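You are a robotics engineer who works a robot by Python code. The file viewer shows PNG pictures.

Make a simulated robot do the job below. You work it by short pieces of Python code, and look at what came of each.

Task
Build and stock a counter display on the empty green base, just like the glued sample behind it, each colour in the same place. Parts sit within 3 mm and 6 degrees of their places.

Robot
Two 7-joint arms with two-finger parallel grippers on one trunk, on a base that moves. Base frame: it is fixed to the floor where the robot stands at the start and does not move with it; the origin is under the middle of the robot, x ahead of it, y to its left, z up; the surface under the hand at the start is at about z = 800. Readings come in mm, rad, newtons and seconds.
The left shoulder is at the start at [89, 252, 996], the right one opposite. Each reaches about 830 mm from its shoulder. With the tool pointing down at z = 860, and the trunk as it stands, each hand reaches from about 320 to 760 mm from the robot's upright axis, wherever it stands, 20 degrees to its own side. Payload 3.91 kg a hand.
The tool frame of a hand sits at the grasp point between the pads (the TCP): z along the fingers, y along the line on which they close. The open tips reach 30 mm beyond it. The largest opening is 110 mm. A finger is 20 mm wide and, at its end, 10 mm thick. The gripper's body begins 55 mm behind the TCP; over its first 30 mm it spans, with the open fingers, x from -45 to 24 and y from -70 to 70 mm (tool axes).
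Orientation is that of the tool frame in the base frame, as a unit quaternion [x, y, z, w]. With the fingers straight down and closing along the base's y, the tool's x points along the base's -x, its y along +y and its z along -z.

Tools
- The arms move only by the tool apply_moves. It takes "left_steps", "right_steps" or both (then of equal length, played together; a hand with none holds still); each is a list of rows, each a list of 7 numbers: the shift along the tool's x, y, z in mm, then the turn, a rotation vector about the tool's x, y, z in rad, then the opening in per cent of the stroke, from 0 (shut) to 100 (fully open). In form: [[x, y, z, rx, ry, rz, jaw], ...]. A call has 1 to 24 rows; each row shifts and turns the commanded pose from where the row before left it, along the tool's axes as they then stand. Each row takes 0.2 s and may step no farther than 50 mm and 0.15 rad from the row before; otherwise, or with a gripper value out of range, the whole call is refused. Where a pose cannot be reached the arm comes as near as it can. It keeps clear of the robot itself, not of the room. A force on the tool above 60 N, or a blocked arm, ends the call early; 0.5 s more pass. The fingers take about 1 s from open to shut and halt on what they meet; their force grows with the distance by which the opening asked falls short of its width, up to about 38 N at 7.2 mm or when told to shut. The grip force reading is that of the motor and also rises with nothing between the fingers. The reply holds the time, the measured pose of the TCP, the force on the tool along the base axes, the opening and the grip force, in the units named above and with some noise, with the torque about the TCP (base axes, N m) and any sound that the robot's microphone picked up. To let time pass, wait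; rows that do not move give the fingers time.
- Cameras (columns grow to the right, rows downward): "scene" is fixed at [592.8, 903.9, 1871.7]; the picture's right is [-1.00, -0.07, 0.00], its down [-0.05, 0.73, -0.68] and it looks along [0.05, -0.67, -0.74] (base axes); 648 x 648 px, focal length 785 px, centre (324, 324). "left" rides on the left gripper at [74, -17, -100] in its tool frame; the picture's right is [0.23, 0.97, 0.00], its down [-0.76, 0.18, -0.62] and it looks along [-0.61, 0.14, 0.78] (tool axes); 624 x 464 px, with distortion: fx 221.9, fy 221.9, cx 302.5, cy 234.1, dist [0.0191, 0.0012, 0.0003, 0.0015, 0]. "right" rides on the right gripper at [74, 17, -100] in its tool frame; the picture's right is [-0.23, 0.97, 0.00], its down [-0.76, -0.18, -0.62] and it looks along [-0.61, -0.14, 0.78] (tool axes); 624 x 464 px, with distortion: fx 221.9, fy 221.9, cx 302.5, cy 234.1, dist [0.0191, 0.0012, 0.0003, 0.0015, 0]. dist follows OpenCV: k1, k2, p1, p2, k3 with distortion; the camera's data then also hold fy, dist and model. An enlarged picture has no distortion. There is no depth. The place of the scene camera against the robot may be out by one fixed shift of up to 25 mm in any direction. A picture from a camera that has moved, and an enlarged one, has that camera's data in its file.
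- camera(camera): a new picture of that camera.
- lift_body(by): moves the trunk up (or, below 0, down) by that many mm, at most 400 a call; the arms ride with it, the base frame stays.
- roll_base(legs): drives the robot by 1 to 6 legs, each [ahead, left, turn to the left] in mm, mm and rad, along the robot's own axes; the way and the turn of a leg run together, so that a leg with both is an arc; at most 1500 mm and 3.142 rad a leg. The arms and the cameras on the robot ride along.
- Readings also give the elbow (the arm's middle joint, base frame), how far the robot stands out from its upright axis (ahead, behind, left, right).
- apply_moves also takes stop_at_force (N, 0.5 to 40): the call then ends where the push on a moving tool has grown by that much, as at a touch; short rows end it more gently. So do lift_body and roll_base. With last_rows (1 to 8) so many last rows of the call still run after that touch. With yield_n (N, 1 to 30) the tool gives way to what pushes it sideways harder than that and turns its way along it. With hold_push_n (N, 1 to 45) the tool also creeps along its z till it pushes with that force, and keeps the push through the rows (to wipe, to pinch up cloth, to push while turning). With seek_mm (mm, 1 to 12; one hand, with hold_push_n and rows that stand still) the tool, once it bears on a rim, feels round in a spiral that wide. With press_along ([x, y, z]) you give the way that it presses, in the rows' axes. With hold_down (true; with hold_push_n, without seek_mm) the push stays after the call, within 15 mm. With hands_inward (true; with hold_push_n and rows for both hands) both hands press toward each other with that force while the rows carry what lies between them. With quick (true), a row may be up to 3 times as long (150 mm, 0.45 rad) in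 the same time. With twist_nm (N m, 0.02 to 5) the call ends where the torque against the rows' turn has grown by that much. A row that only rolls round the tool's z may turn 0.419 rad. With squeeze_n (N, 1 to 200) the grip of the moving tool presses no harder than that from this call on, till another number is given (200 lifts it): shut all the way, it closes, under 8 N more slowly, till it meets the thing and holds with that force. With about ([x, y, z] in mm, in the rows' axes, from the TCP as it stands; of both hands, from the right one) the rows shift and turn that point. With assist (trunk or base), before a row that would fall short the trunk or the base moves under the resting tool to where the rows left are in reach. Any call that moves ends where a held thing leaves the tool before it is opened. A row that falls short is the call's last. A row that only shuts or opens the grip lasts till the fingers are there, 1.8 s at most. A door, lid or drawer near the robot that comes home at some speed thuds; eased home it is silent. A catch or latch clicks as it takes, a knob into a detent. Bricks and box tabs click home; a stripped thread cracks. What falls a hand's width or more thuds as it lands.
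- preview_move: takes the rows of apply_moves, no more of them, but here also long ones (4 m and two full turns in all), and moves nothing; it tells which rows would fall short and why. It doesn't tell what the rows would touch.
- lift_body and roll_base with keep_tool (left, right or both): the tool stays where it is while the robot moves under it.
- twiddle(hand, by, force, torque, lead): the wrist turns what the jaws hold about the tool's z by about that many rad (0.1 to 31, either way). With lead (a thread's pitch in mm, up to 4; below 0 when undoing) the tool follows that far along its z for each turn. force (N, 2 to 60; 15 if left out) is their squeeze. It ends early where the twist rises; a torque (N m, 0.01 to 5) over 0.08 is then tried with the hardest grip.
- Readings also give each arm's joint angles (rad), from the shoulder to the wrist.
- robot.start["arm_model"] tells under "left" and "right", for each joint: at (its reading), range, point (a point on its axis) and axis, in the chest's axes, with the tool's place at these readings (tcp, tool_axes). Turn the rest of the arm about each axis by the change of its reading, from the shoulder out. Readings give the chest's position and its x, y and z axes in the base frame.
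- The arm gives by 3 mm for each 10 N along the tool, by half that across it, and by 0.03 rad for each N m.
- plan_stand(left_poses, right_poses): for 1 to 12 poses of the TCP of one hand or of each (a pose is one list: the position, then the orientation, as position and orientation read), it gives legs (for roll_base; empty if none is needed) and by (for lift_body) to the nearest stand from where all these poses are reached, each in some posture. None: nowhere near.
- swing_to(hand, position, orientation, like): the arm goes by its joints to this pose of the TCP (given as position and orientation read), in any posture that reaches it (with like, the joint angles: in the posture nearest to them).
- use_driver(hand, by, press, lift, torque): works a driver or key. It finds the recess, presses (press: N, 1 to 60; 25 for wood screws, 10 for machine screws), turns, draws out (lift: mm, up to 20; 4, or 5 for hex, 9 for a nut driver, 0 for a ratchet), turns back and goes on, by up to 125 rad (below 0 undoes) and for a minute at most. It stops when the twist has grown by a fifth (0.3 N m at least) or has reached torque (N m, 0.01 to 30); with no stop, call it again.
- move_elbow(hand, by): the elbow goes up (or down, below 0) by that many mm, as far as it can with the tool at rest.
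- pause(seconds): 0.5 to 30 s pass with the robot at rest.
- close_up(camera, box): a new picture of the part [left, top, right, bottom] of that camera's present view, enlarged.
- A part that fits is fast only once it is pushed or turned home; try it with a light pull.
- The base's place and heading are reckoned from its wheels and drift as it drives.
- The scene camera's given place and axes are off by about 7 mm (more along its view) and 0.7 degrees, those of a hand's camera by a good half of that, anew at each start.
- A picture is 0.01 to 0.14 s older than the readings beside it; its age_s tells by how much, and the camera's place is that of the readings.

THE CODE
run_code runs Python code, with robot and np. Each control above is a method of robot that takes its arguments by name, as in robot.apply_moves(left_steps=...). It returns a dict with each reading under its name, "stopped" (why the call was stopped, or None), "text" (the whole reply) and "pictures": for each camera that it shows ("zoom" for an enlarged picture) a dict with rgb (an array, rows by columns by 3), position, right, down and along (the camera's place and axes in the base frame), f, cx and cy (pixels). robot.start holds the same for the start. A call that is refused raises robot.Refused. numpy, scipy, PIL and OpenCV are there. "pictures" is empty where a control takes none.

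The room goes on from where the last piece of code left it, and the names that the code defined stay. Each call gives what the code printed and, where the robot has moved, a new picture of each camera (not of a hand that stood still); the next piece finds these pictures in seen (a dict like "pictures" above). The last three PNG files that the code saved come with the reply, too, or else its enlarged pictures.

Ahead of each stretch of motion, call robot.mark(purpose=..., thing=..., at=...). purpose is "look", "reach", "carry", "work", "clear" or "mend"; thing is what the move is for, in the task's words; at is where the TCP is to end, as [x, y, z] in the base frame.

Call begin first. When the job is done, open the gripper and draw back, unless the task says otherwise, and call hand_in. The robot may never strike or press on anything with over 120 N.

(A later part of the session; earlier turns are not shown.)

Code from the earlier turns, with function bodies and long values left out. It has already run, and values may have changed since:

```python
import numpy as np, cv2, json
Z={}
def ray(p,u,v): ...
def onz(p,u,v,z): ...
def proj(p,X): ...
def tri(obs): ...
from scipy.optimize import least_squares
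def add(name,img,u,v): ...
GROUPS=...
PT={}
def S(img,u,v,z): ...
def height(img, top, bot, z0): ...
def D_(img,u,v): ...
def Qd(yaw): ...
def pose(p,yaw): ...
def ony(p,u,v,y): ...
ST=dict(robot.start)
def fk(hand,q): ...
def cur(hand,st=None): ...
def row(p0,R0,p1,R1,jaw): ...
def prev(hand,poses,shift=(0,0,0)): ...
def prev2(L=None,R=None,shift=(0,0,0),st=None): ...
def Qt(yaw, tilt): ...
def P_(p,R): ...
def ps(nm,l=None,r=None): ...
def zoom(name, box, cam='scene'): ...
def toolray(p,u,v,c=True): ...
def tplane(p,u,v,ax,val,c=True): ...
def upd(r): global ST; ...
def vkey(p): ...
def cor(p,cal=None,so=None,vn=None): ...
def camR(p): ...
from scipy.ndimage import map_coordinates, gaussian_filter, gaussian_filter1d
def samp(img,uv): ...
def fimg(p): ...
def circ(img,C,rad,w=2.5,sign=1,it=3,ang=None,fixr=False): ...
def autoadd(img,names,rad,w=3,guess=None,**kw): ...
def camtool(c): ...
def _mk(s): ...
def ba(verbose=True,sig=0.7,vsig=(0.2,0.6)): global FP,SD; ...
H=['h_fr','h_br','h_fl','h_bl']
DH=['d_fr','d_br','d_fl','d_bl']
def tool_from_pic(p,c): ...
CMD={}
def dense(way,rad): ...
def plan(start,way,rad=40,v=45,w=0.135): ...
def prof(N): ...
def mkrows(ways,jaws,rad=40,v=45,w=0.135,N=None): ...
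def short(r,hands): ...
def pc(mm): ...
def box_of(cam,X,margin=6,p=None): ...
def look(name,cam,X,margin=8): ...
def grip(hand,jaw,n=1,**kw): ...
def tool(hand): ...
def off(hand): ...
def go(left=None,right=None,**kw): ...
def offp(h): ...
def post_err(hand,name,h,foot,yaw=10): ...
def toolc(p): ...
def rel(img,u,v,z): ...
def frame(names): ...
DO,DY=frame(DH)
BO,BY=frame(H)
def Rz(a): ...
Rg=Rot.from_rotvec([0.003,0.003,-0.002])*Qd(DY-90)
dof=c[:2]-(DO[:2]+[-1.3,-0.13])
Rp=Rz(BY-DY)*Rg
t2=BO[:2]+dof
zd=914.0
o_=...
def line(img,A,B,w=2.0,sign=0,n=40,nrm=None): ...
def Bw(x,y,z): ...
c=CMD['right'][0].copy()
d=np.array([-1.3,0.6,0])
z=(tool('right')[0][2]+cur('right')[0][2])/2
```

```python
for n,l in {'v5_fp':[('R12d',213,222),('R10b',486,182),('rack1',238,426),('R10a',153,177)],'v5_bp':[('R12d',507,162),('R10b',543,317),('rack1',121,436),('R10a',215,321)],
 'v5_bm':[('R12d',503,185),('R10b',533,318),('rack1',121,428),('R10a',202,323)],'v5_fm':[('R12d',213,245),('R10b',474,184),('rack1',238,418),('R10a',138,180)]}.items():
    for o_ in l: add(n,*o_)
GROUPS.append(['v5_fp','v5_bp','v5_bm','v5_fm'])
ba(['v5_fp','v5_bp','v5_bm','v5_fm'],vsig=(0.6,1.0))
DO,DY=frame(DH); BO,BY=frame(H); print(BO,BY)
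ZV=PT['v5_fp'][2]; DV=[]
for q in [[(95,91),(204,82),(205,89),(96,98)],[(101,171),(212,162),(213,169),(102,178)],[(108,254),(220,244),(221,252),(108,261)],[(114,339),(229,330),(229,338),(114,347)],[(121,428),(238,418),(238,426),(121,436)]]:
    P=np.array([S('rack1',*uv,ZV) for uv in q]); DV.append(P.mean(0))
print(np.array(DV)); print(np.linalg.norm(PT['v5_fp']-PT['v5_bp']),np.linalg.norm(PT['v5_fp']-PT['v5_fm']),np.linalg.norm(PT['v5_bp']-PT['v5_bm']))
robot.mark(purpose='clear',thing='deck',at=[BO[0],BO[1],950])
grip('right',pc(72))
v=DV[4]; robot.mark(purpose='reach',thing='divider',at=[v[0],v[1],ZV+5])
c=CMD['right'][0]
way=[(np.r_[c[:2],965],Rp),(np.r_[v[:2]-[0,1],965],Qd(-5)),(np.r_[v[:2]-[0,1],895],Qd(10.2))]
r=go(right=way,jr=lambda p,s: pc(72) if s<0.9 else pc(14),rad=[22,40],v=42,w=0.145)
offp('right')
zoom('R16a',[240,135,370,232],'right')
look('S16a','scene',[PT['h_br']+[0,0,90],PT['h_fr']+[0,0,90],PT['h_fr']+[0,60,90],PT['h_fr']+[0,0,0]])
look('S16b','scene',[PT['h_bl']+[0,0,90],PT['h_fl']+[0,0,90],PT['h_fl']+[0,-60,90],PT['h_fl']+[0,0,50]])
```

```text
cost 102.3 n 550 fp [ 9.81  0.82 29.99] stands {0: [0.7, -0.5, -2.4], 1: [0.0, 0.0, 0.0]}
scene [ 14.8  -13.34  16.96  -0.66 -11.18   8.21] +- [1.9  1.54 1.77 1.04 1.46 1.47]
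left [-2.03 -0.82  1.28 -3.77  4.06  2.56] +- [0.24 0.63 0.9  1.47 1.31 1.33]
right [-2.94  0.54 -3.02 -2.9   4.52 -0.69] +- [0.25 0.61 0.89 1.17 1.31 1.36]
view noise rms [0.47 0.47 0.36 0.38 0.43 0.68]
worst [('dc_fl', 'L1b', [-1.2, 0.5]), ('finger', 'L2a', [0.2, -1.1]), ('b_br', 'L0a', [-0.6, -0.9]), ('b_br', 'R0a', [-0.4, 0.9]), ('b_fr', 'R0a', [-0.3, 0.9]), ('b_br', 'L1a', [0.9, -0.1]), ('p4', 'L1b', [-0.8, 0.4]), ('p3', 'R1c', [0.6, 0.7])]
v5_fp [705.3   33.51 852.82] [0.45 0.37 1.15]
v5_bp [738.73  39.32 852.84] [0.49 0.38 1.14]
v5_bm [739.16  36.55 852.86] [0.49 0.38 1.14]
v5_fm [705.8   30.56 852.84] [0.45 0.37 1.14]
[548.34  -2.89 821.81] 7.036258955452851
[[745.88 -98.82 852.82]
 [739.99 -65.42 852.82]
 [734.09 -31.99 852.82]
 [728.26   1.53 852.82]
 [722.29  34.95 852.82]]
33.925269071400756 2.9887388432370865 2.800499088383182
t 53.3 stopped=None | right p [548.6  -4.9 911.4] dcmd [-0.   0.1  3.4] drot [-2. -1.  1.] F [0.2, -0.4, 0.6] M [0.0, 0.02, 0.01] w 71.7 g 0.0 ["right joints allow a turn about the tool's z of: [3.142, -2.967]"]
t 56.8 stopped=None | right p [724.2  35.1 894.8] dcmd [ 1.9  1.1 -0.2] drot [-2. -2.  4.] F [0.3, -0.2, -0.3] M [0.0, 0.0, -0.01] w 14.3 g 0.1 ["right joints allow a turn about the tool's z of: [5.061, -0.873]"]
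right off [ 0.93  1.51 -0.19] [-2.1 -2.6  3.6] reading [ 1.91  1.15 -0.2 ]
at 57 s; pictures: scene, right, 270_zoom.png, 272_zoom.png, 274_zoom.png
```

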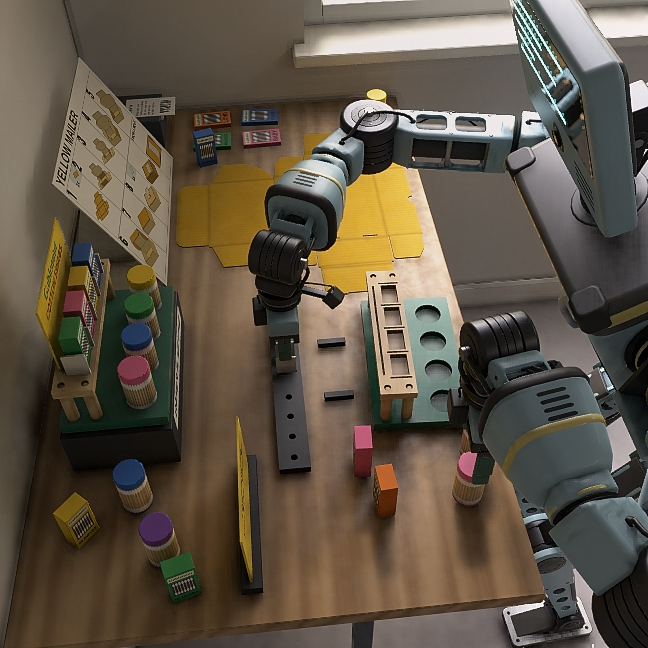

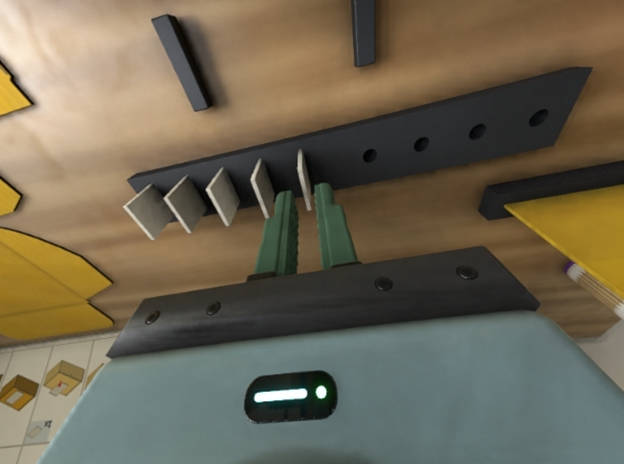

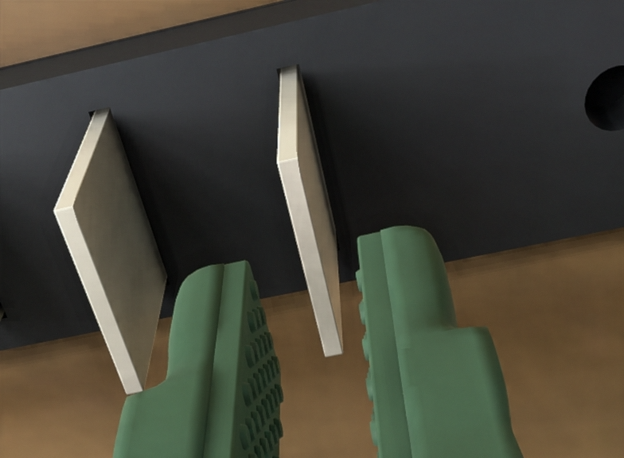

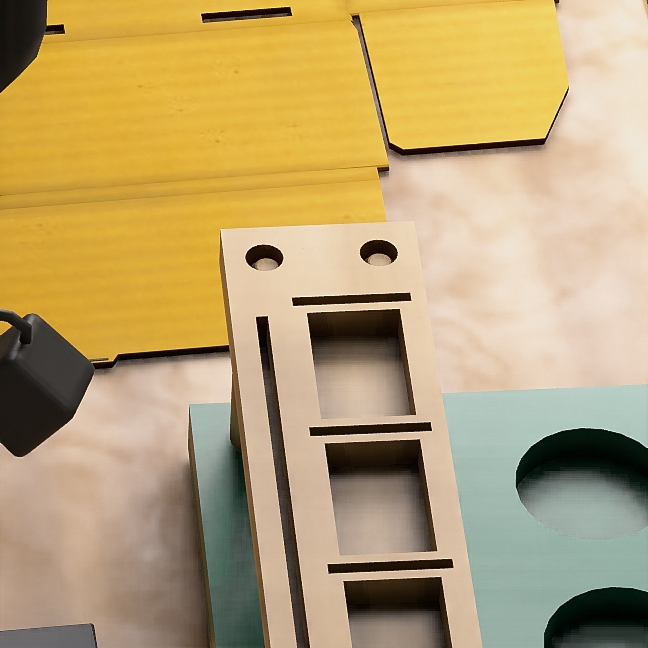

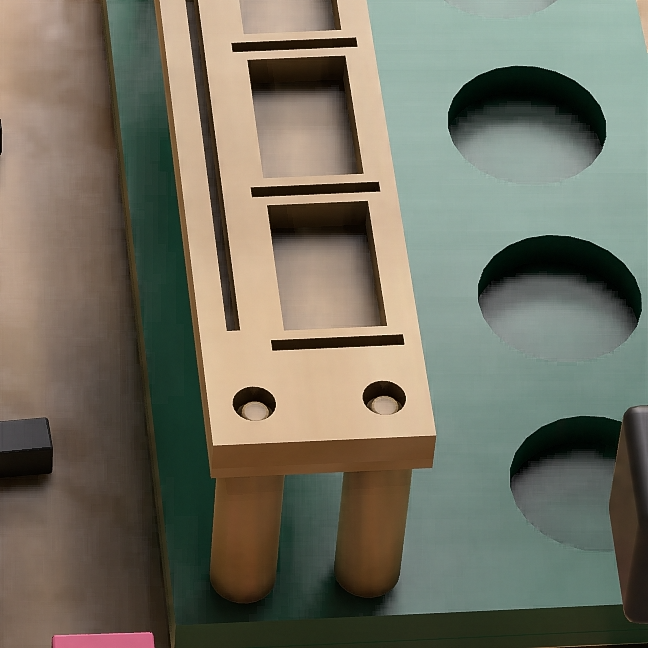

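```python
ZD=897.8
for n,im in zip(H,['S16a','S16a','S16b','S16b']):
    o_=circ(im,np.r_[PT[n][:2],ZD],5.6); print(n,(o_[0]-PT[n])[:2],o_[1:]); PT['D'+n]=o_[0]
DO,DY=frame(['D'+n for n in H]); print(DO,DY)
def Dw(x,y,z=0): return Rz(DY).apply([x,y,z])+DO
SLOT=[Dw(-7.07,y) for y in (-106,-53,0,53,106)]
d=np.mean([rel('R16a',*uv,ZV) for uv in [(277,163),(297,160),(342,354),(326,357)]],0); print(d)
c=CMD['right'][0]; tg=np.r_[c[:2]+d[:2],ZV+4]
r=go(right=[(tg+[0,0,25],Qd(10)),(tg,Qd(10))],rad=8,v=18)
o=offp('right'); grip('right',0); o=(o+offp('right'))/2
zoom('R17a',[255,150,359,227],'right')
ZG=CMD['right'][0][2]+o[2]; print('tcp z at grip',ZG)
assert 0.5<ST['right_grip_width']<5
s=SLOT[4]; robot.mark(purpose='carry',thing='divider',at=(s+[0,0,42]).tolist())
c=CMD['right'][0]; hv=ZD+(ZG-804)+7
r=go(right=[(np.r_[c[:2],hv+20],Qd(10)),(np.r_[s[:2]-[0,0.7],hv+20],Qd(DY)),(np.r_[s[:2]-[0,0.7],hv],Qd(DY))],rad=[70,12],v=36)
offp('right')
zoom('R18a',[255,150,359,227],'right')
look('S18','scene',[s,s+[0,0,30]]);look('L18','left',[s+[0,0,-5],s+[0,0,30]],25)
```

```text
h_fr [ 0.25 -0.03] (np.float64(5.599943856020184), 0.06204087231320007, np.float64(0.8777777777777778))
h_br [ 0.24 -0.08] (np.float64(5.585743121407787), 0.06027811586163074, np.float64(0.9888888888888889))
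h_fl [ 0.53 -0.05] (np.float64(5.613556167188245), 0.05183682192762203, np.float64(1.0))
h_bl [ 0.51 -0.  ] (np.float64(5.613488070886297), 0.054024648703511535, np.float64(0.9888888888888889))
[548.73  -2.93 897.8 ] 6.972454715599625
[ -0.78  -0.59 -41.98]
t 58.1 stopped=None | right p [721.9  33.6 856.7] dcmd [ 0.4  0.2 -0.1] drot [ 0. -2.  6.] F [0.2, 0.4, 0.0] M [0.0, -0.01, 0.01] w 14.3 g 0.0 ["right joints allow a turn about the tool's z of: [5.061, -0.873]"]
right off [1.18 1.25 0.6 ] [-4.1 -1.4  5.1] reading [ 0.39  0.24 -0.12]
t 58.6 stopped=None | right p [721.9  33.7 856.6] dcmd [ 0.4  0.3 -0.2] drot [ 0. -2.  8.] F [0.1, -0.1, -0.3] M [0.0, 0.02, 0.01] w 2.3 g 37.8 ["right joints allow a turn about the tool's z of: [5.061, -0.873]"]
right off [1.18 1.25 0.5 ] [-4.1 -1.4  5.2] reading [ 0.39  0.34 -0.22]
tcp z at grip 857.0112352940416
t 61.2 stopped=None | right p [528.3 101.6 958.7] dcmd [-0.5  0.9  0.9] drot [-4. -0.  4.] F [0.4, 0.7, 0.3] M [-0.01, 0.02, 0.0] w 2.3 g 38.1 ["right joints allow a turn about the tool's z of: [4.712, -1.571]"]
right off [-0.55  1.48  1.54] [-3.2 -0.4  3.5] reading [-0.54  0.87  0.89]
at 61 s; pictures: scene, right, 285_zoom.png, 287_zoom.png, 289_zoom.png
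```

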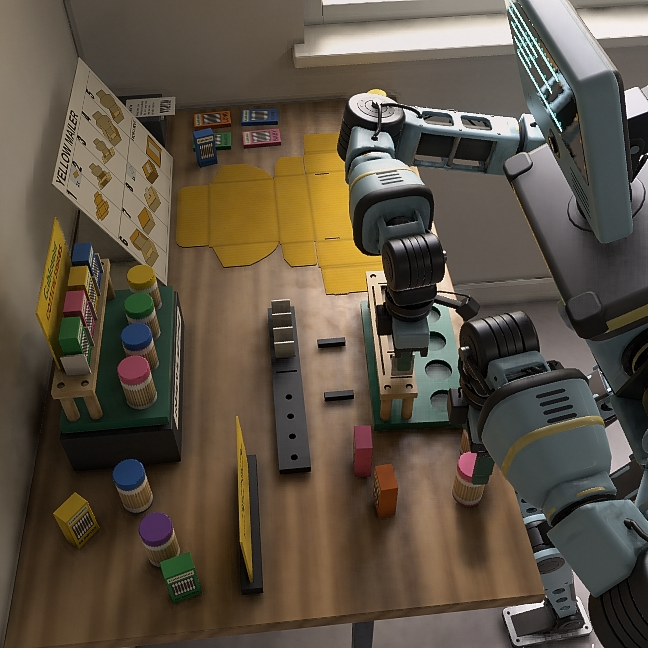

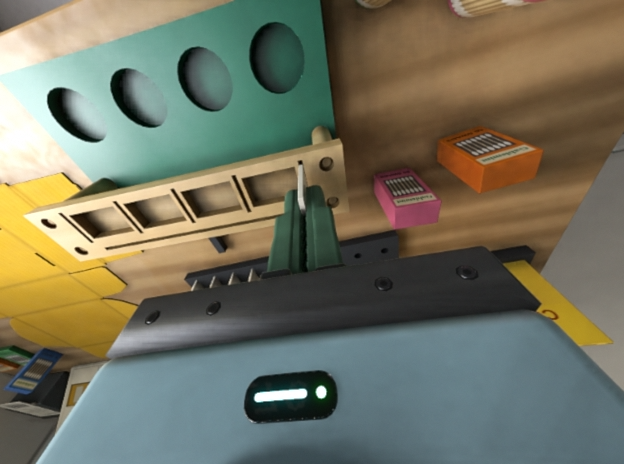

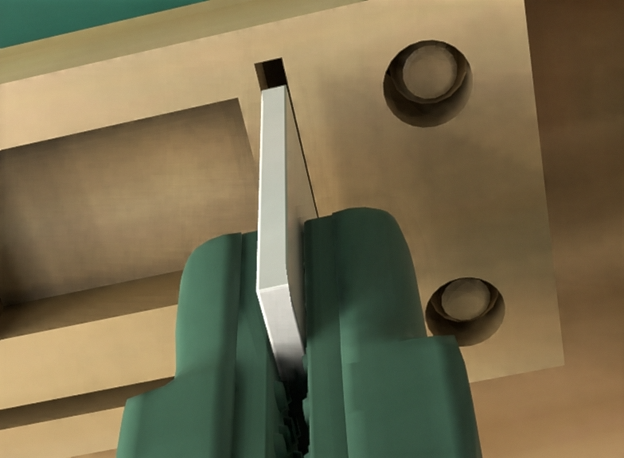

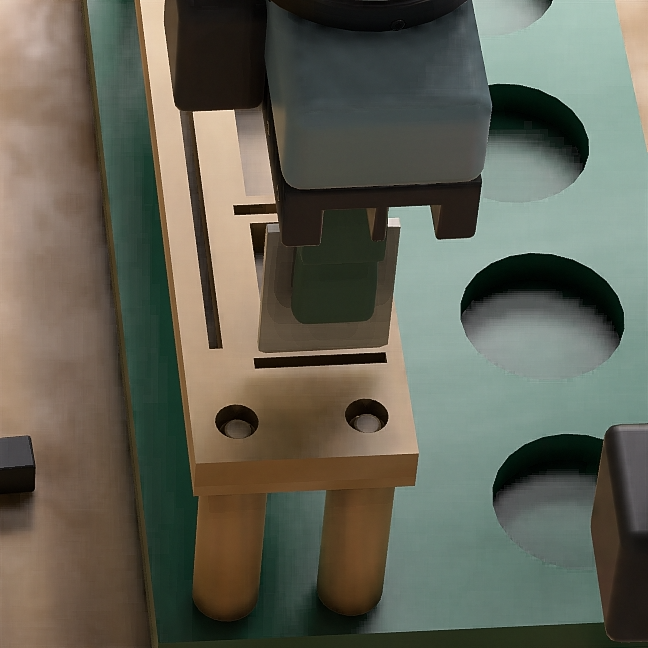

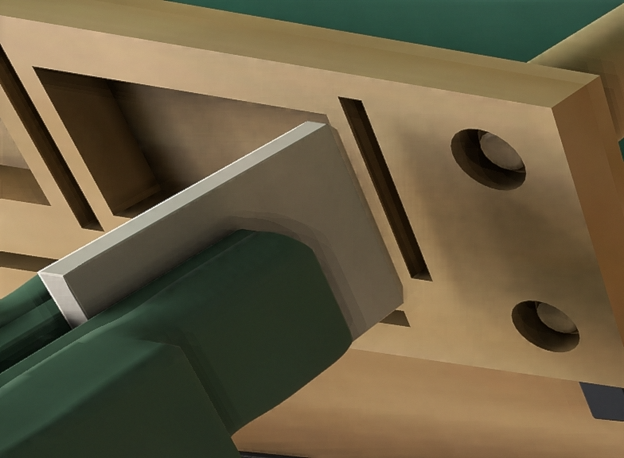

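```python
def Dl(X): return Rz(-DY).apply(np.array(X)-DO)
def onplane(p,u,v,X0,n):
    o,d=ray(p,u,v); return o+d*((np.array(X0)-o)@n)/(d@n)
ex=Rz(DY).apply([1,0,0]); ey=Rz(DY).apply([0,1,0])
q=cor(Z['R18a']); T=toolc(Z['R18a']); print('tool',Dl(T[0]),(T[1]*Qd(DY).inv()).as_rotvec()*1e3)
print('slot end',[Dl(onz(q,*uv,ZD)) for uv in [(254.5,63),(283,58.5)]])
for n in ('Dh_fl','Dh_bl'): o_=circ('R18a',PT[n],5.65,w=2); print(n,Dl(o_[0]),o_[1:])
zt=T[0][2]-(ZG-ZV); tp=[onz(q,*uv,zt) for uv in [(257,289),(289,285)]]; print('top',[Dl(x) for x in tp])
print('bottom',[Dl(onplane(q,*uv,tp[0],ex)) for uv in [(262,89),(285,86)]])
q=cor(Z['S18']); print('scene slot',[Dl(onz(q,*uv,ZD)) for uv in [(254,359),(386,353),(387,362),(255,368)]])
print('scene div',[Dl(onplane(q,*uv,Dw(0,107.5),ey)) for uv in [(258,346),(389,341),(386,346),(262,352),(400,225),(267,231)]])
look('L18b','left',[s+[0,0,0],s+[-17,0,10],s+[17,0,10]],6)
q=cor(Z['L18']); print('left slot',[Dl(onz(q,*uv,ZD)) for uv in [(338,97),(360,100),(432,281),(411,278)]])
print('left div',[Dl(onplane(q,*uv,Dw(0,107.5),ey)) for uv in [(326,124),(62,277),(403,302)]])
```

```text
tool [ -7.52 106.84  61.56] [-3.2  -0.41  3.52]
slot end [array([-24.39, 104.17,   0.  ]), array([-24.16, 107.79,   0.  ])]
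Dh_fl [-16.92 124.93   0.  ] (np.float64(5.651738169400831), 0.02075161785958364, np.float64(0.8888888888888888))
Dh_bl [ 17.21 125.03   0.  ] (np.float64(5.655825635575625), 0.026500184729332896, np.float64(0.8888888888888888))
top [array([-24.49, 105.5 ,  57.37]), array([-24.25, 108.45,  57.37])]
bottom [array([-24.49, 105.29,   9.4 ]), array([-24.49, 108.12,  10.04])]
scene slot [array([ 10.24, 104.52,   0.  ]), array([-24.59, 104.53,   0.  ]), array([-24.48, 107.55,   0.  ]), array([ 10.3 , 107.54,   0.  ])]
scene div [array([  9.95, 107.5 ,   9.12]), array([-24.4 , 107.5 ,   8.72]), array([-23.76, 107.5 ,   6.68]), array([  8.78, 107.5 ,   6.54]), array([-23.92, 107.5 ,  55.61]), array([  9.96, 107.5 ,  55.6 ])]
left slot [array([-25.06, 104.88,   0.  ]), array([-25.18, 108.21,   0.  ]), array([  9.55, 108.28,   0.  ]), array([  9.59, 104.81,   0.  ])]
left div [array([-24.  , 107.5 ,   7.16]), array([-23.62, 107.5 ,  55.01]), array([ 10.1 , 107.5 ,   6.62])]
at 61 s; pictures: 292_zoom.png
```

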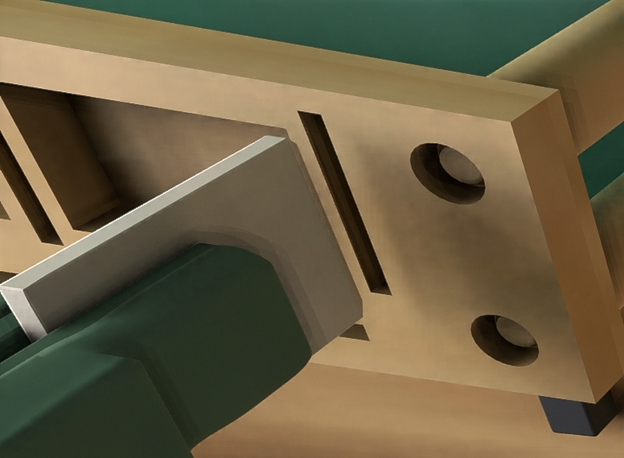

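```python
c=CMD['right'][0].copy(); d=0.2*ex-0.75*ey; R0=CMD['right'][1]
r=go(right=[(c+d+[0,0,-4],R0),(c+d+[0,0,-23],R0)],rad=1.5,v=4,stop_at_force=5)
offp('right');z=(tool('right')[0][2]+cur('right')[0][2])/2; print('divider top above deck',z-(ZG-ZV)-ZD)
zoom('R19a',[255,150,359,227],'right');look('S19','scene',[s,s+[0,0,30]])
# the sample's divider height for comparison
zs=None
q=cor(Z['s1']); 
for zdk in (950,960,970): 
    a=onz(q,111,354,zdk);b=onz(q,242,342,zdk); print(zdk,np.linalg.norm(a-b),height('s1',(238,186),(276,288),zdk))
```

```text
t 63.2 stopped=stopped in row 7 (right hand): the force on the tool changed by as much as was asked; the commanded pose now lies on the row's line, as far along as the tool got | right p [529.4  99.8 942.2] dcmd [ 0.3 -0.2  7.4] drot [-2. -0.  4.] F [0.4, -0.7, 1.1] M [-0.04, -0.05, -0.04] w 2.3 g 37.7 ["right joints allow a turn about the tool's z of: [4.712, -1.571]", "stopped in row 7 (right hand): the force on the tool changed by as much as was asked; the commanded pose now lies on the row's line, as far along as the tool got"]
right off [ 0.   -0.05 -0.74] [-2.7 -1.1  0.9] reading [ 0.27 -0.21  0.66]
divider top above deck 39.512575504190636
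950 35.67375549036204 (array([998.29, 165.53, 950.  ]), array([998.35, 165.57, 994.09]))
960 35.285247096196386 (array([993.73, 173.33, 960.  ]), array([ 993.79,  173.37, 1003.61]))
970 34.896738702030405 (array([989.17, 181.13, 970.  ]), array([ 989.23,  181.16, 1013.13]))
at 63 s; pictures: scene, right, 298_zoom.png, 300_zoom.png
```

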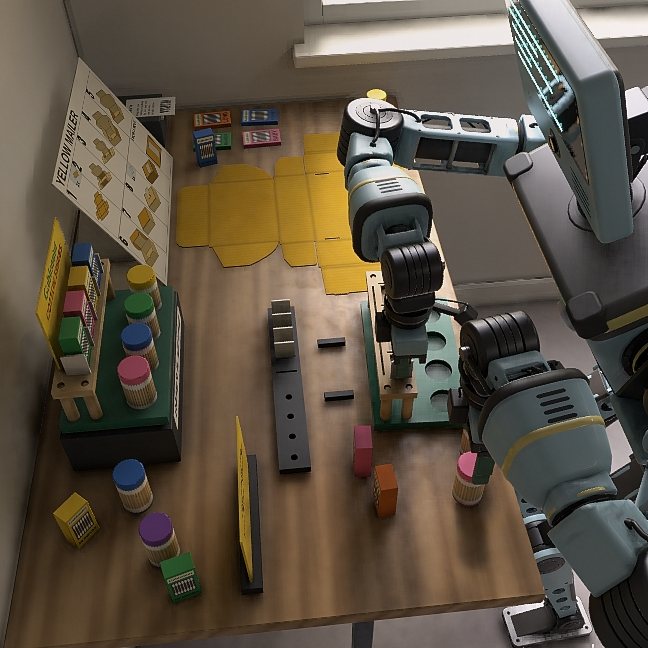

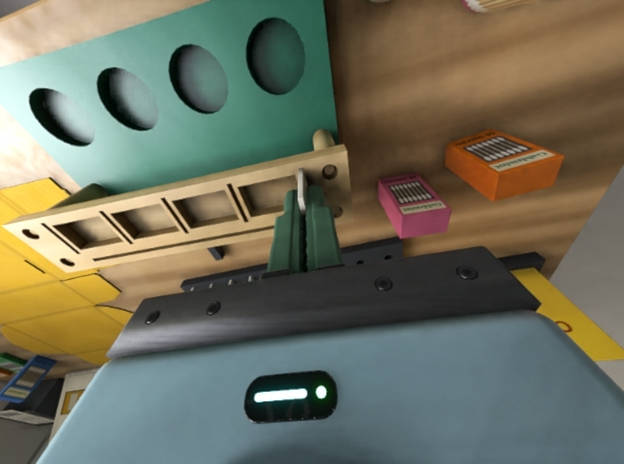

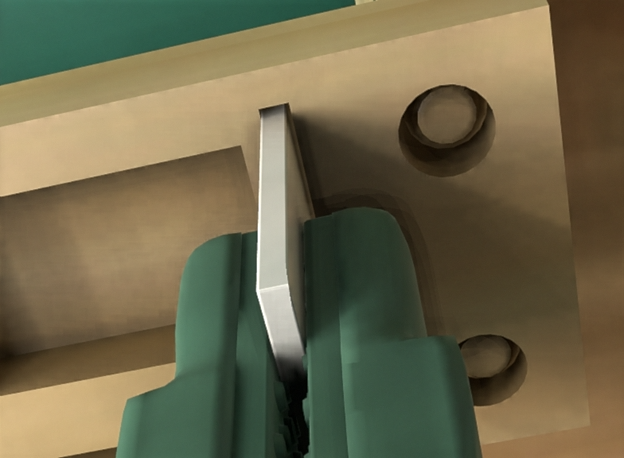

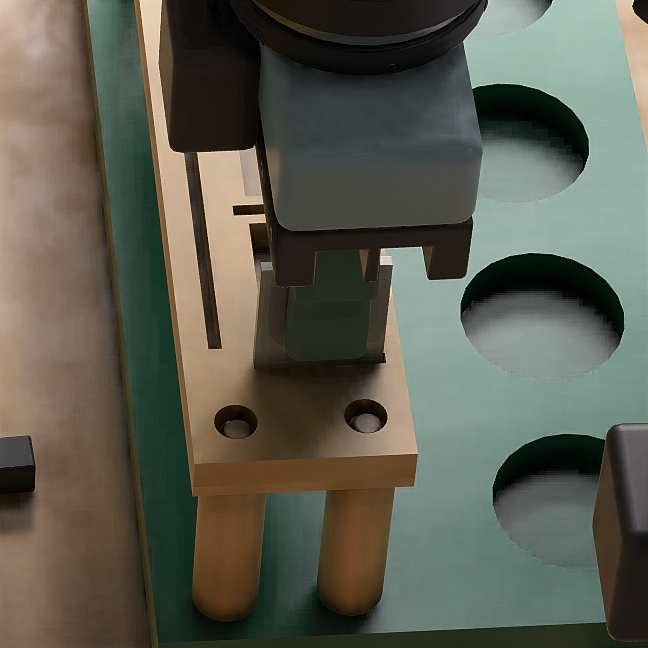

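```python
def fetch_div(i,ofs):
    global ZG,s
    robot.mark(purpose='clear',thing='divider',at=(CMD['right'][0]+[0,0,45]).tolist())
    grip('right',pc(14))
    v=DV[i]; robot.mark(purpose='reach',thing='divider',at=[v[0],v[1],ZV+4])
    c=CMD['right'][0]; tg=np.r_[v[:2]-ofs,ZV+4]
    go(right=[(c+[0,0,45],CMD['right'][1]),(np.r_[tg[:2],c[2]+40],Qd(9.9)),(tg,Qd(9.9))],rad=[18,60],v=38)
    o=offp('right'); print('tool - divider',(CMD['right'][0]+o-v)[:2])
    zoom('Rg%d'%i,[255,150,359,227],'right')
def carry_div(i):
    global ZG,s
    o=offp('right'); grip('right',0); o=(o+offp('right'))/2
    ZG=CMD['right'][0][2]+o[2]; print('tcp z at grip',ZG)
    assert 0.5<ST['right_grip_width']<5
    s=SLOT[i]; robot.mark(purpose='carry',thing='divider',at=(s+[0,0,44]).tolist())
    c=CMD['right'][0]; hv=ZD+(ZG-803)+4.5
    go(right=[(np.r_[c[:2],hv+22],Qd(9.9)),(np.r_[s[:2]-[0,1.0],hv+22],Qd(DY-0.1)),(np.r_[s[:2]-[0,1.0],hv],Qd(DY-0.1))],rad=[70,12],v=36)
    offp('right')
def meas_div(i):
    im='Rh%d'%i; zoom(im,[255,150,359,227],'right'); y=(i-2)*53
    q=cor(Z[im]); T=toolc(Z[im]); tl=Dl(T[0]); print('tool',tl-[0,y,0],(T[1]*Qd(DY).inv()).as_rotvec()*1e3)
    zt=tl[2]-(ZG-ZV)
    e0=line(im,Dw(-24.45,y-1.0),Dw(-24.45,y+1.0),w=2.5,sign=-1,nrm=ex,n=12); x0=-24.45+e0[0].mean()
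    a=line(im,Dw(x0+0.4,y-1.75),Dw(x0+1.6,y-1.75),w=2,sign=-1,nrm=ey,n=12); b=line(im,Dw(x0+0.4,y+1.75),Dw(x0+1.6,y+1.75),w=2,sign=1,nrm=ey,n=12)
    print('slot end',e0,'sides',a,b); sy=y+(a[0].mean()+b[0].mean())/2
    look('Sh%d'%i,'scene',[s,s+[0,0,30]])
    f=line('Sh%d'%i,Dw(-24,y+1.5,zt-46),Dw(-24,y+1.5,zt-30),w=2.5,nrm=ex); g=line('Sh%d'%i,Dw(10,y+1.5,zt-46),Dw(10,y+1.5,zt-30),w=2.5,nrm=ex)
    print('scene divider edges',f,g)
    return x0,sy,tl,zt
fetch_div(3,np.array([0.8,1.0]))
```

```text
t 63.7 stopped=None | right p [529.4 100.1 941.5] dcmd [ 0.3  0.1 -0. ] drot [-2. -0.  4.] F [1.0, 0.0, -1.0] M [-0.01, 0.01, -0.01] w 14.2 g 0.0 ["right joints allow a turn about the tool's z of: [4.712, -1.571]"]
t 66.5 stopped=None | right p [727.8  -0.2 857.4] dcmd [ 0.3 -0.7  0.6] drot [ 4.  4. -3.] F [0.8, 0.2, -0.7] M [-0.01, -0.06, -0.03] w 14.2 g 0.0 ["right joints allow a turn about the tool's z of: [5.061, -0.873]"]
right off [-0.28  0.3   1.01] [ 3.2  3.4 -2.6] reading [ 0.34 -0.73  0.58]
tool - divider [-0.77 -1.21]
at 67 s; pictures: scene, right, 306_zoom.png
```

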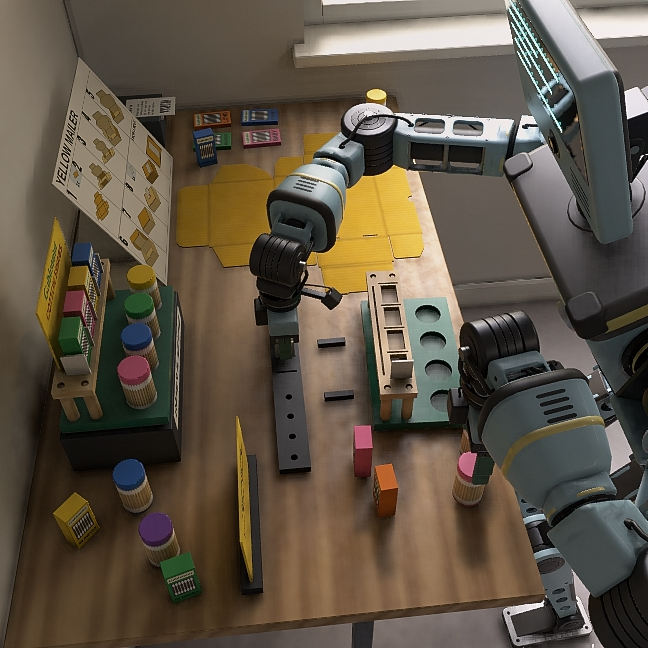

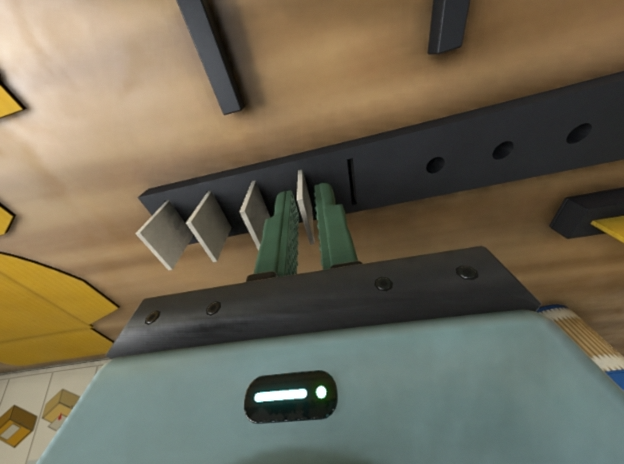

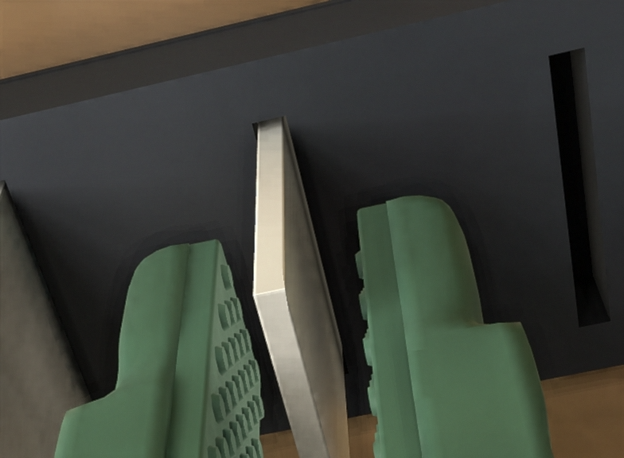

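```python
carry_div(3); m=meas_div(3)
```

```text
right off [-0.28  0.3   1.01] [ 3.2  3.4 -2.6] reading [ 0.34 -0.73  0.58]
t 67.1 stopped=None | right p [727.7  -0.4 857.4] dcmd [ 0.2 -0.9  0.6] drot [ 4.  2. -3.] F [-0.1, -0.3, -0.4] M [-0.04, -0.01, 0.0] w 2.1 g 37.8 ["right joints allow a turn about the tool's z of: [5.061, -0.873]"]
right off [-0.33  0.13  1.05] [ 3.6  2.8 -2.8] reading [ 0.24 -0.93  0.58]
tcp z at grip 857.6271054809563
t 69.7 stopped=None | right p [534.7  49.1 956.3] dcmd [-0.6  1.3 -0.6] drot [-2.  4. -2.] F [0.6, 0.7, 0.0] M [0.04, 0.01, 0.02] w 2.1 g 37.8 ["right joints allow a turn about the tool's z of: [4.712, -1.571]"]
right off [ 0.61  1.32 -1.06] [-2.6  2.1 -1.8] reading [-0.57  1.28 -0.63]
tool [-6.43  0.24 58.06] [-2.58  2.11 -3.51]
slot end (array([0.06, 0.07]), 1.0) sides (array([-0.5, -0.5]), 1.0) (array([-0.5, -0.5]), 1.0)
scene divider edges (array([1.53, 1.56]), 1.0) (array([1.86, 1.85]), 1.0)
at 70 s; pictures: scene, right, 314_zoom.png, 316_zoom.png
```

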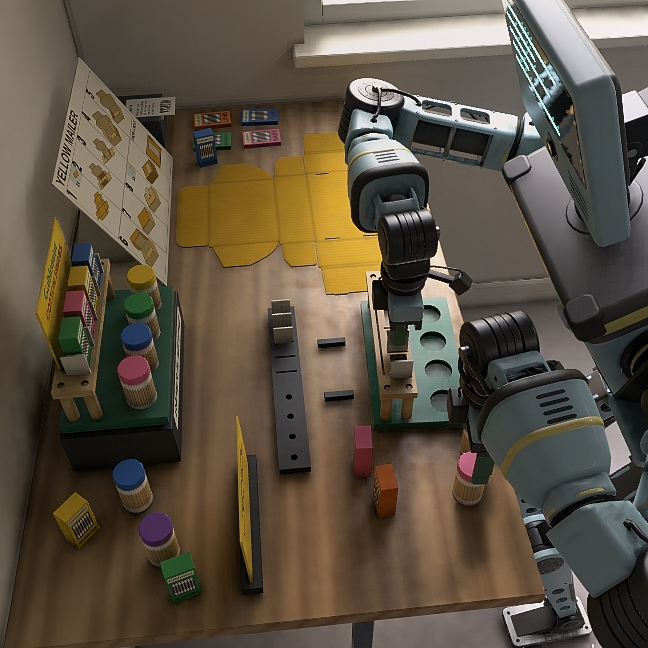

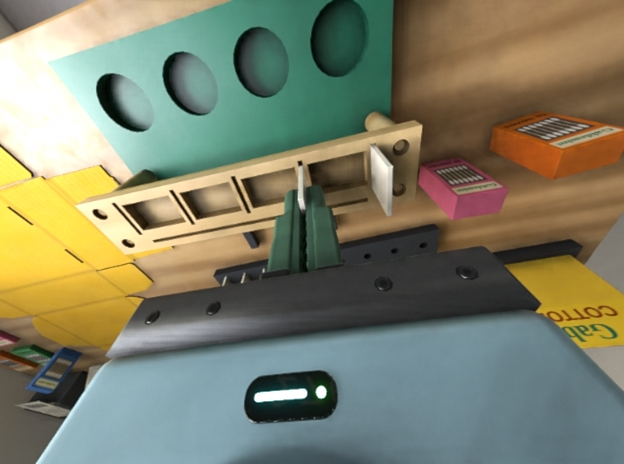

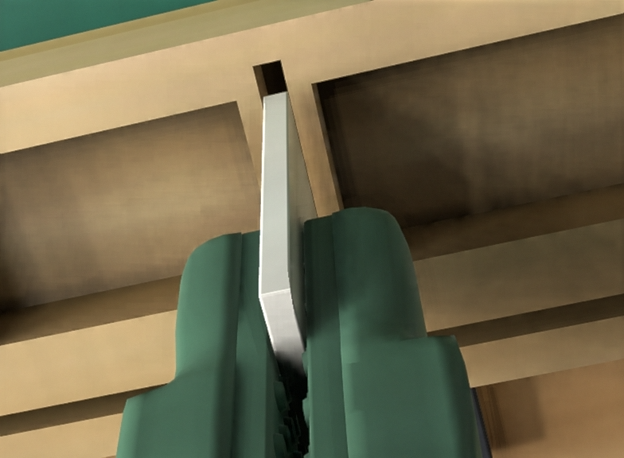

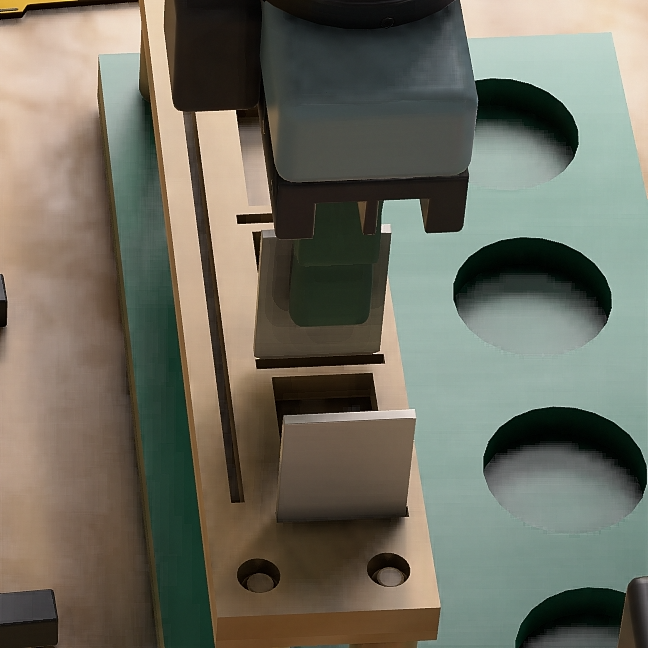

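```python
def put_div(dx,dy,zt):
    c=CMD['right'][0].copy(); d=dx*ex+dy*ey; R0=CMD['right'][1]; dz=zt-39.5+3
    r=go(right=[(c+d+[0,0,-1.5],R0),(c+d+[0,0,-dz],R0)],rad=0.7,v=4,stop_at_force=5)
    offp('right');z=(tool('right')[0][2]+cur('right')[0][2])/2-(ZG-ZV)-ZD; print('divider top above deck',z)
    zoom('Ri',[255,150,359,227],'right')
    return z
z=put_div(-1.5,-0.75,m[3])
assert z<41.3
fetch_div(2,np.array([0.3,0.3]))
```

```text
t 71.9 stopped=stopped in row 7 (right hand): the force on the tool changed by as much as was asked; the commanded pose now lies on the row's line, as far along as the tool got | right p [534.6  47.3 941.8] dcmd [0.7 0.4 1.6] drot [-4.  4. -2.] F [-0.1, -0.9, 1.2] M [0.02, 0.01, -0.03] w 2.1 g 38.0 ["right joints allow a turn about the tool's z of: [4.712, -1.571]", "stopped in row 7 (right hand): the force on the tool changed by as much as was asked; the commanded pose now lies on the row's line, as far along as the tool got"]
right off [0.42 0.61 0.99] [-2.2  2.  -1.4] reading [ 0.72  0.41 -0.98]
divider top above deck 40.17963260524266
t 72.5 stopped=None | right p [534.6  47.3 941.8] dcmd [ 0.7  0.4 -1. ] drot [-4.  4. -2.] F [0.0, 0.7, 0.4] M [0.01, 0.01, 0.0] w 14.2 g 0.2 ["right joints allow a turn about the tool's z of: [4.712, -1.571]"]
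t 75.3 stopped=None | right p [734.  -32.5 855.2] dcmd [ 0.2 -0.2 -1.6] drot [-0.  2. -1.] F [1.0, -0.3, 0.1] M [0.05, -0.02, -0.01] w 14.2 g 0.1 ["right joints allow a turn about the tool's z of: [5.061, -0.873]"]
right off [0.97 0.88 0.01] [ 0.7 -0.5 -5. ] reading [ 0.21 -0.21 -1.62]
tool - divider [0.29 0.03]
at 75 s; pictures: scene, right, 323_zoom.png, 328_zoom.png
```

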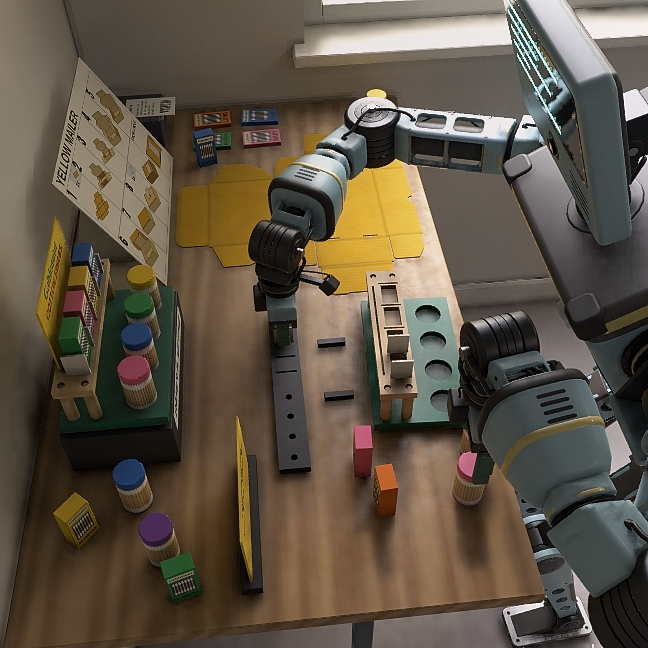

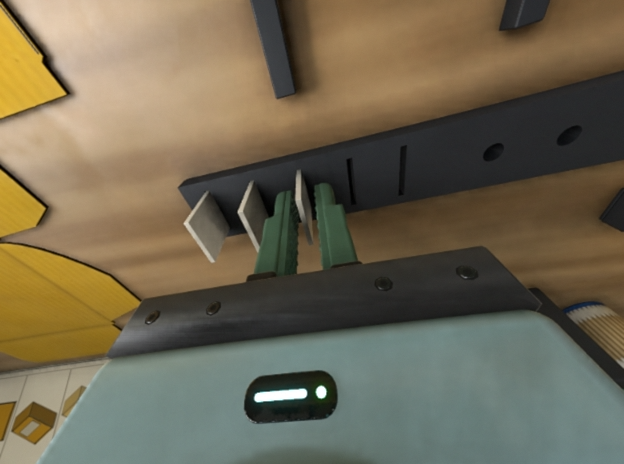

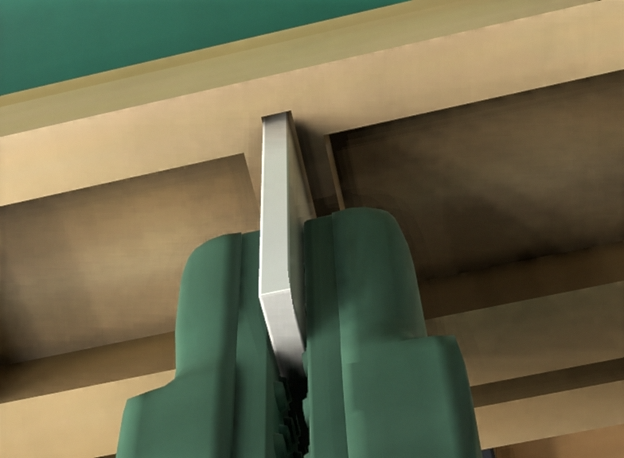

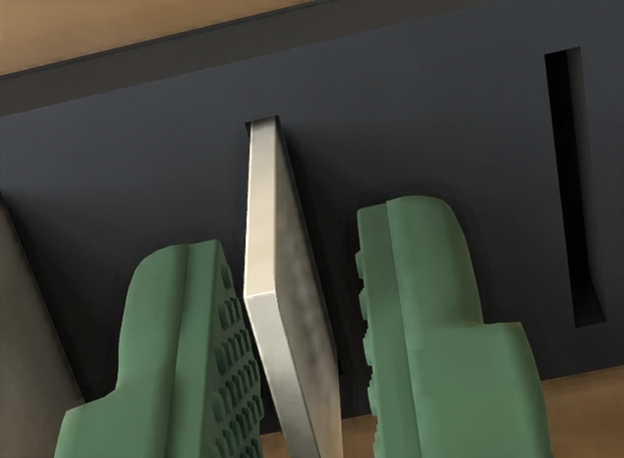

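```python
go(right=[(CMD['right'][0]+[0,-1.1,0],CMD['right'][1])],jr=0,N=1)
carry_div(2); m=meas_div(2)
```

```text
t 75.9 stopped=None | right p [734.2 -32.7 856.9] dcmd [0.4 0.7 0.1] drot [-0.  2. -1.] F [1.0, 0.4, 0.2] M [0.03, -0.06, 0.01] w 2.1 g 37.6 ["right joints allow a turn about the tool's z of: [5.061, -0.873]"]
right off [ 0.48  1.61 -0.68] [-0.8 -0.6 -2.7] reading [0.41 0.69 0.08]
t 76.2 stopped=None | right p [734.2 -32.8 856.9] dcmd [0.4 0.6 0.1] drot [-0.  2. -1.] F [-0.1, -0.9, 0.0] M [-0.01, 0.0, -0.02] w 2.1 g 38.2 ["right joints allow a turn about the tool's z of: [5.061, -0.873]"]
right off [ 0.45  1.58 -0.69] [-0.9 -0.3 -2.9] reading [0.41 0.59 0.08]
tcp z at grip 856.5188835341265
t 78.8 stopped=None | right p [541.2  -6.7 955.9] dcmd [-0.5 -1.9  0.1] drot [-4. -4.  6.] F [-0.4, 1.6, 0.5] M [0.0, 0.0, 0.0] w 2.1 g 37.6 ["right joints allow a turn about the tool's z of: [4.712, -1.571]"]
right off [-0.1  -1.25 -0.78] [-1.9 -1.6  4.3] reading [-0.51 -1.91  0.08]
tool [-7.44 -2.22 57.24] [-1.89 -1.65  2.59]
slot end (array([0.44, 0.47]), 0.6666666666666666) sides (array([-1.53, -1.53]), 1.0) (array([-1.53, -1.54]), 1.0)
scene divider edges (array([-0.26, -0.34]), 1.0) (array([-0.04, -0.07]), 0.85)
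at 79 s; pictures: scene, right, 338_zoom.png, 340_zoom.png
```

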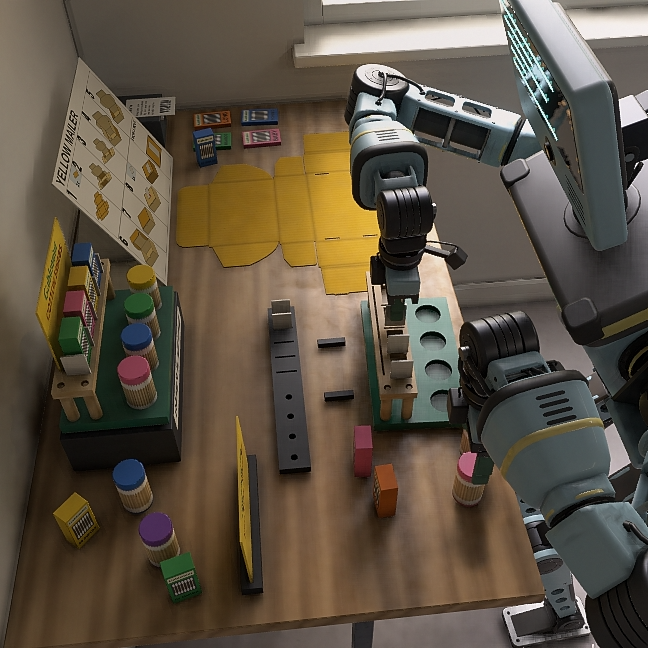

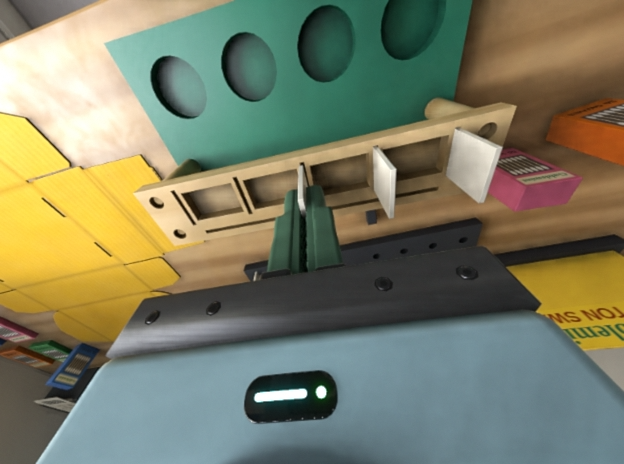

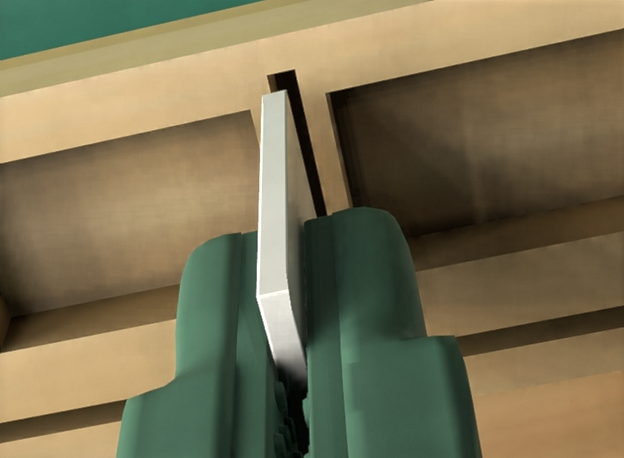

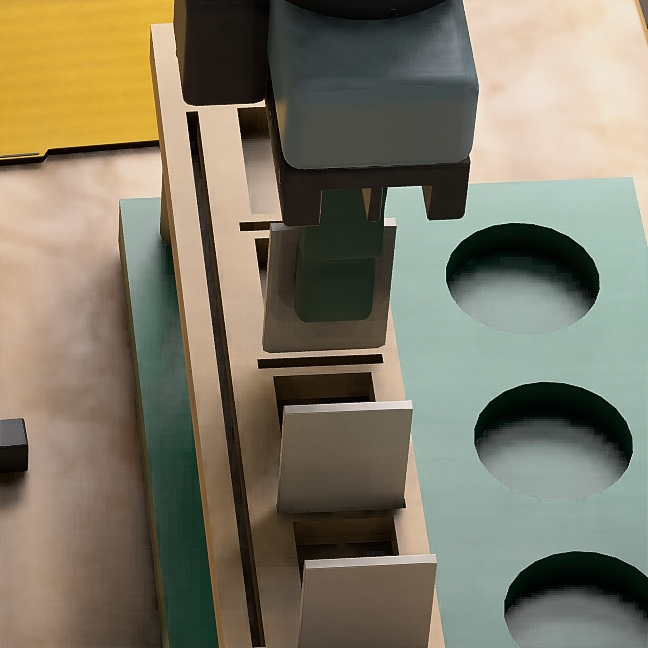

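```python
z=put_div(0.2,0.7,m[3]+0.5)
assert z<41.3
fetch_div(1,np.array([0.3,0.9]))
```

```text
t 80.8 stopped=stopped in row 7 (right hand): the force on the tool changed by as much as was asked; the commanded pose now lies on the row's line, as far along as the tool got | right p [541.4  -3.1 941.4] dcmd [-0.4  1.   3.1] drot [-4. -4.  6.] F [0.1, -0.6, 0.1] M [-0.03, -0.03, 0.0] w 2.1 g 37.9 ["right joints allow a turn about the tool's z of: [4.712, -1.571]", "stopped in row 7 (right hand): the force on the tool changed by as much as was asked; the commanded pose now lies on the row's line, as far along as the tool got"]
right off [-0.67  1.23  0.13] [-4.3 -2.9  6.2] reading [-0.42  0.97 -0.02]
divider top above deck 39.98152059586346
t 81.3 stopped=None | right p [541.5  -3.1 941.3] dcmd [-0.3  1.  -0.1] drot [-4. -2.  0.] F [0.2, 0.4, -1.1] M [-0.03, 0.0, 0.05] w 14.3 g 0.0 ["right joints allow a turn about the tool's z of: [4.712, -1.571]"]
t 84.0 stopped=None | right p [739.  -66.2 857.4] dcmd [-0.7  0.1  0.6] drot [-2.  2.  3.] F [-0.1, 0.1, 0.3] M [0.0, -0.01, 0.0] w 14.3 g 0.1 ["right joints allow a turn about the tool's z of: [5.061, -0.698]"]
right off [-0.21 -0.41  1.24] [-2.8  0.6  3.2] reading [-0.69  0.12  0.58]
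tool - divider [-0.75 -1.05]
at 84 s; pictures: scene, right, 347_zoom.png, 352_zoom.png
```

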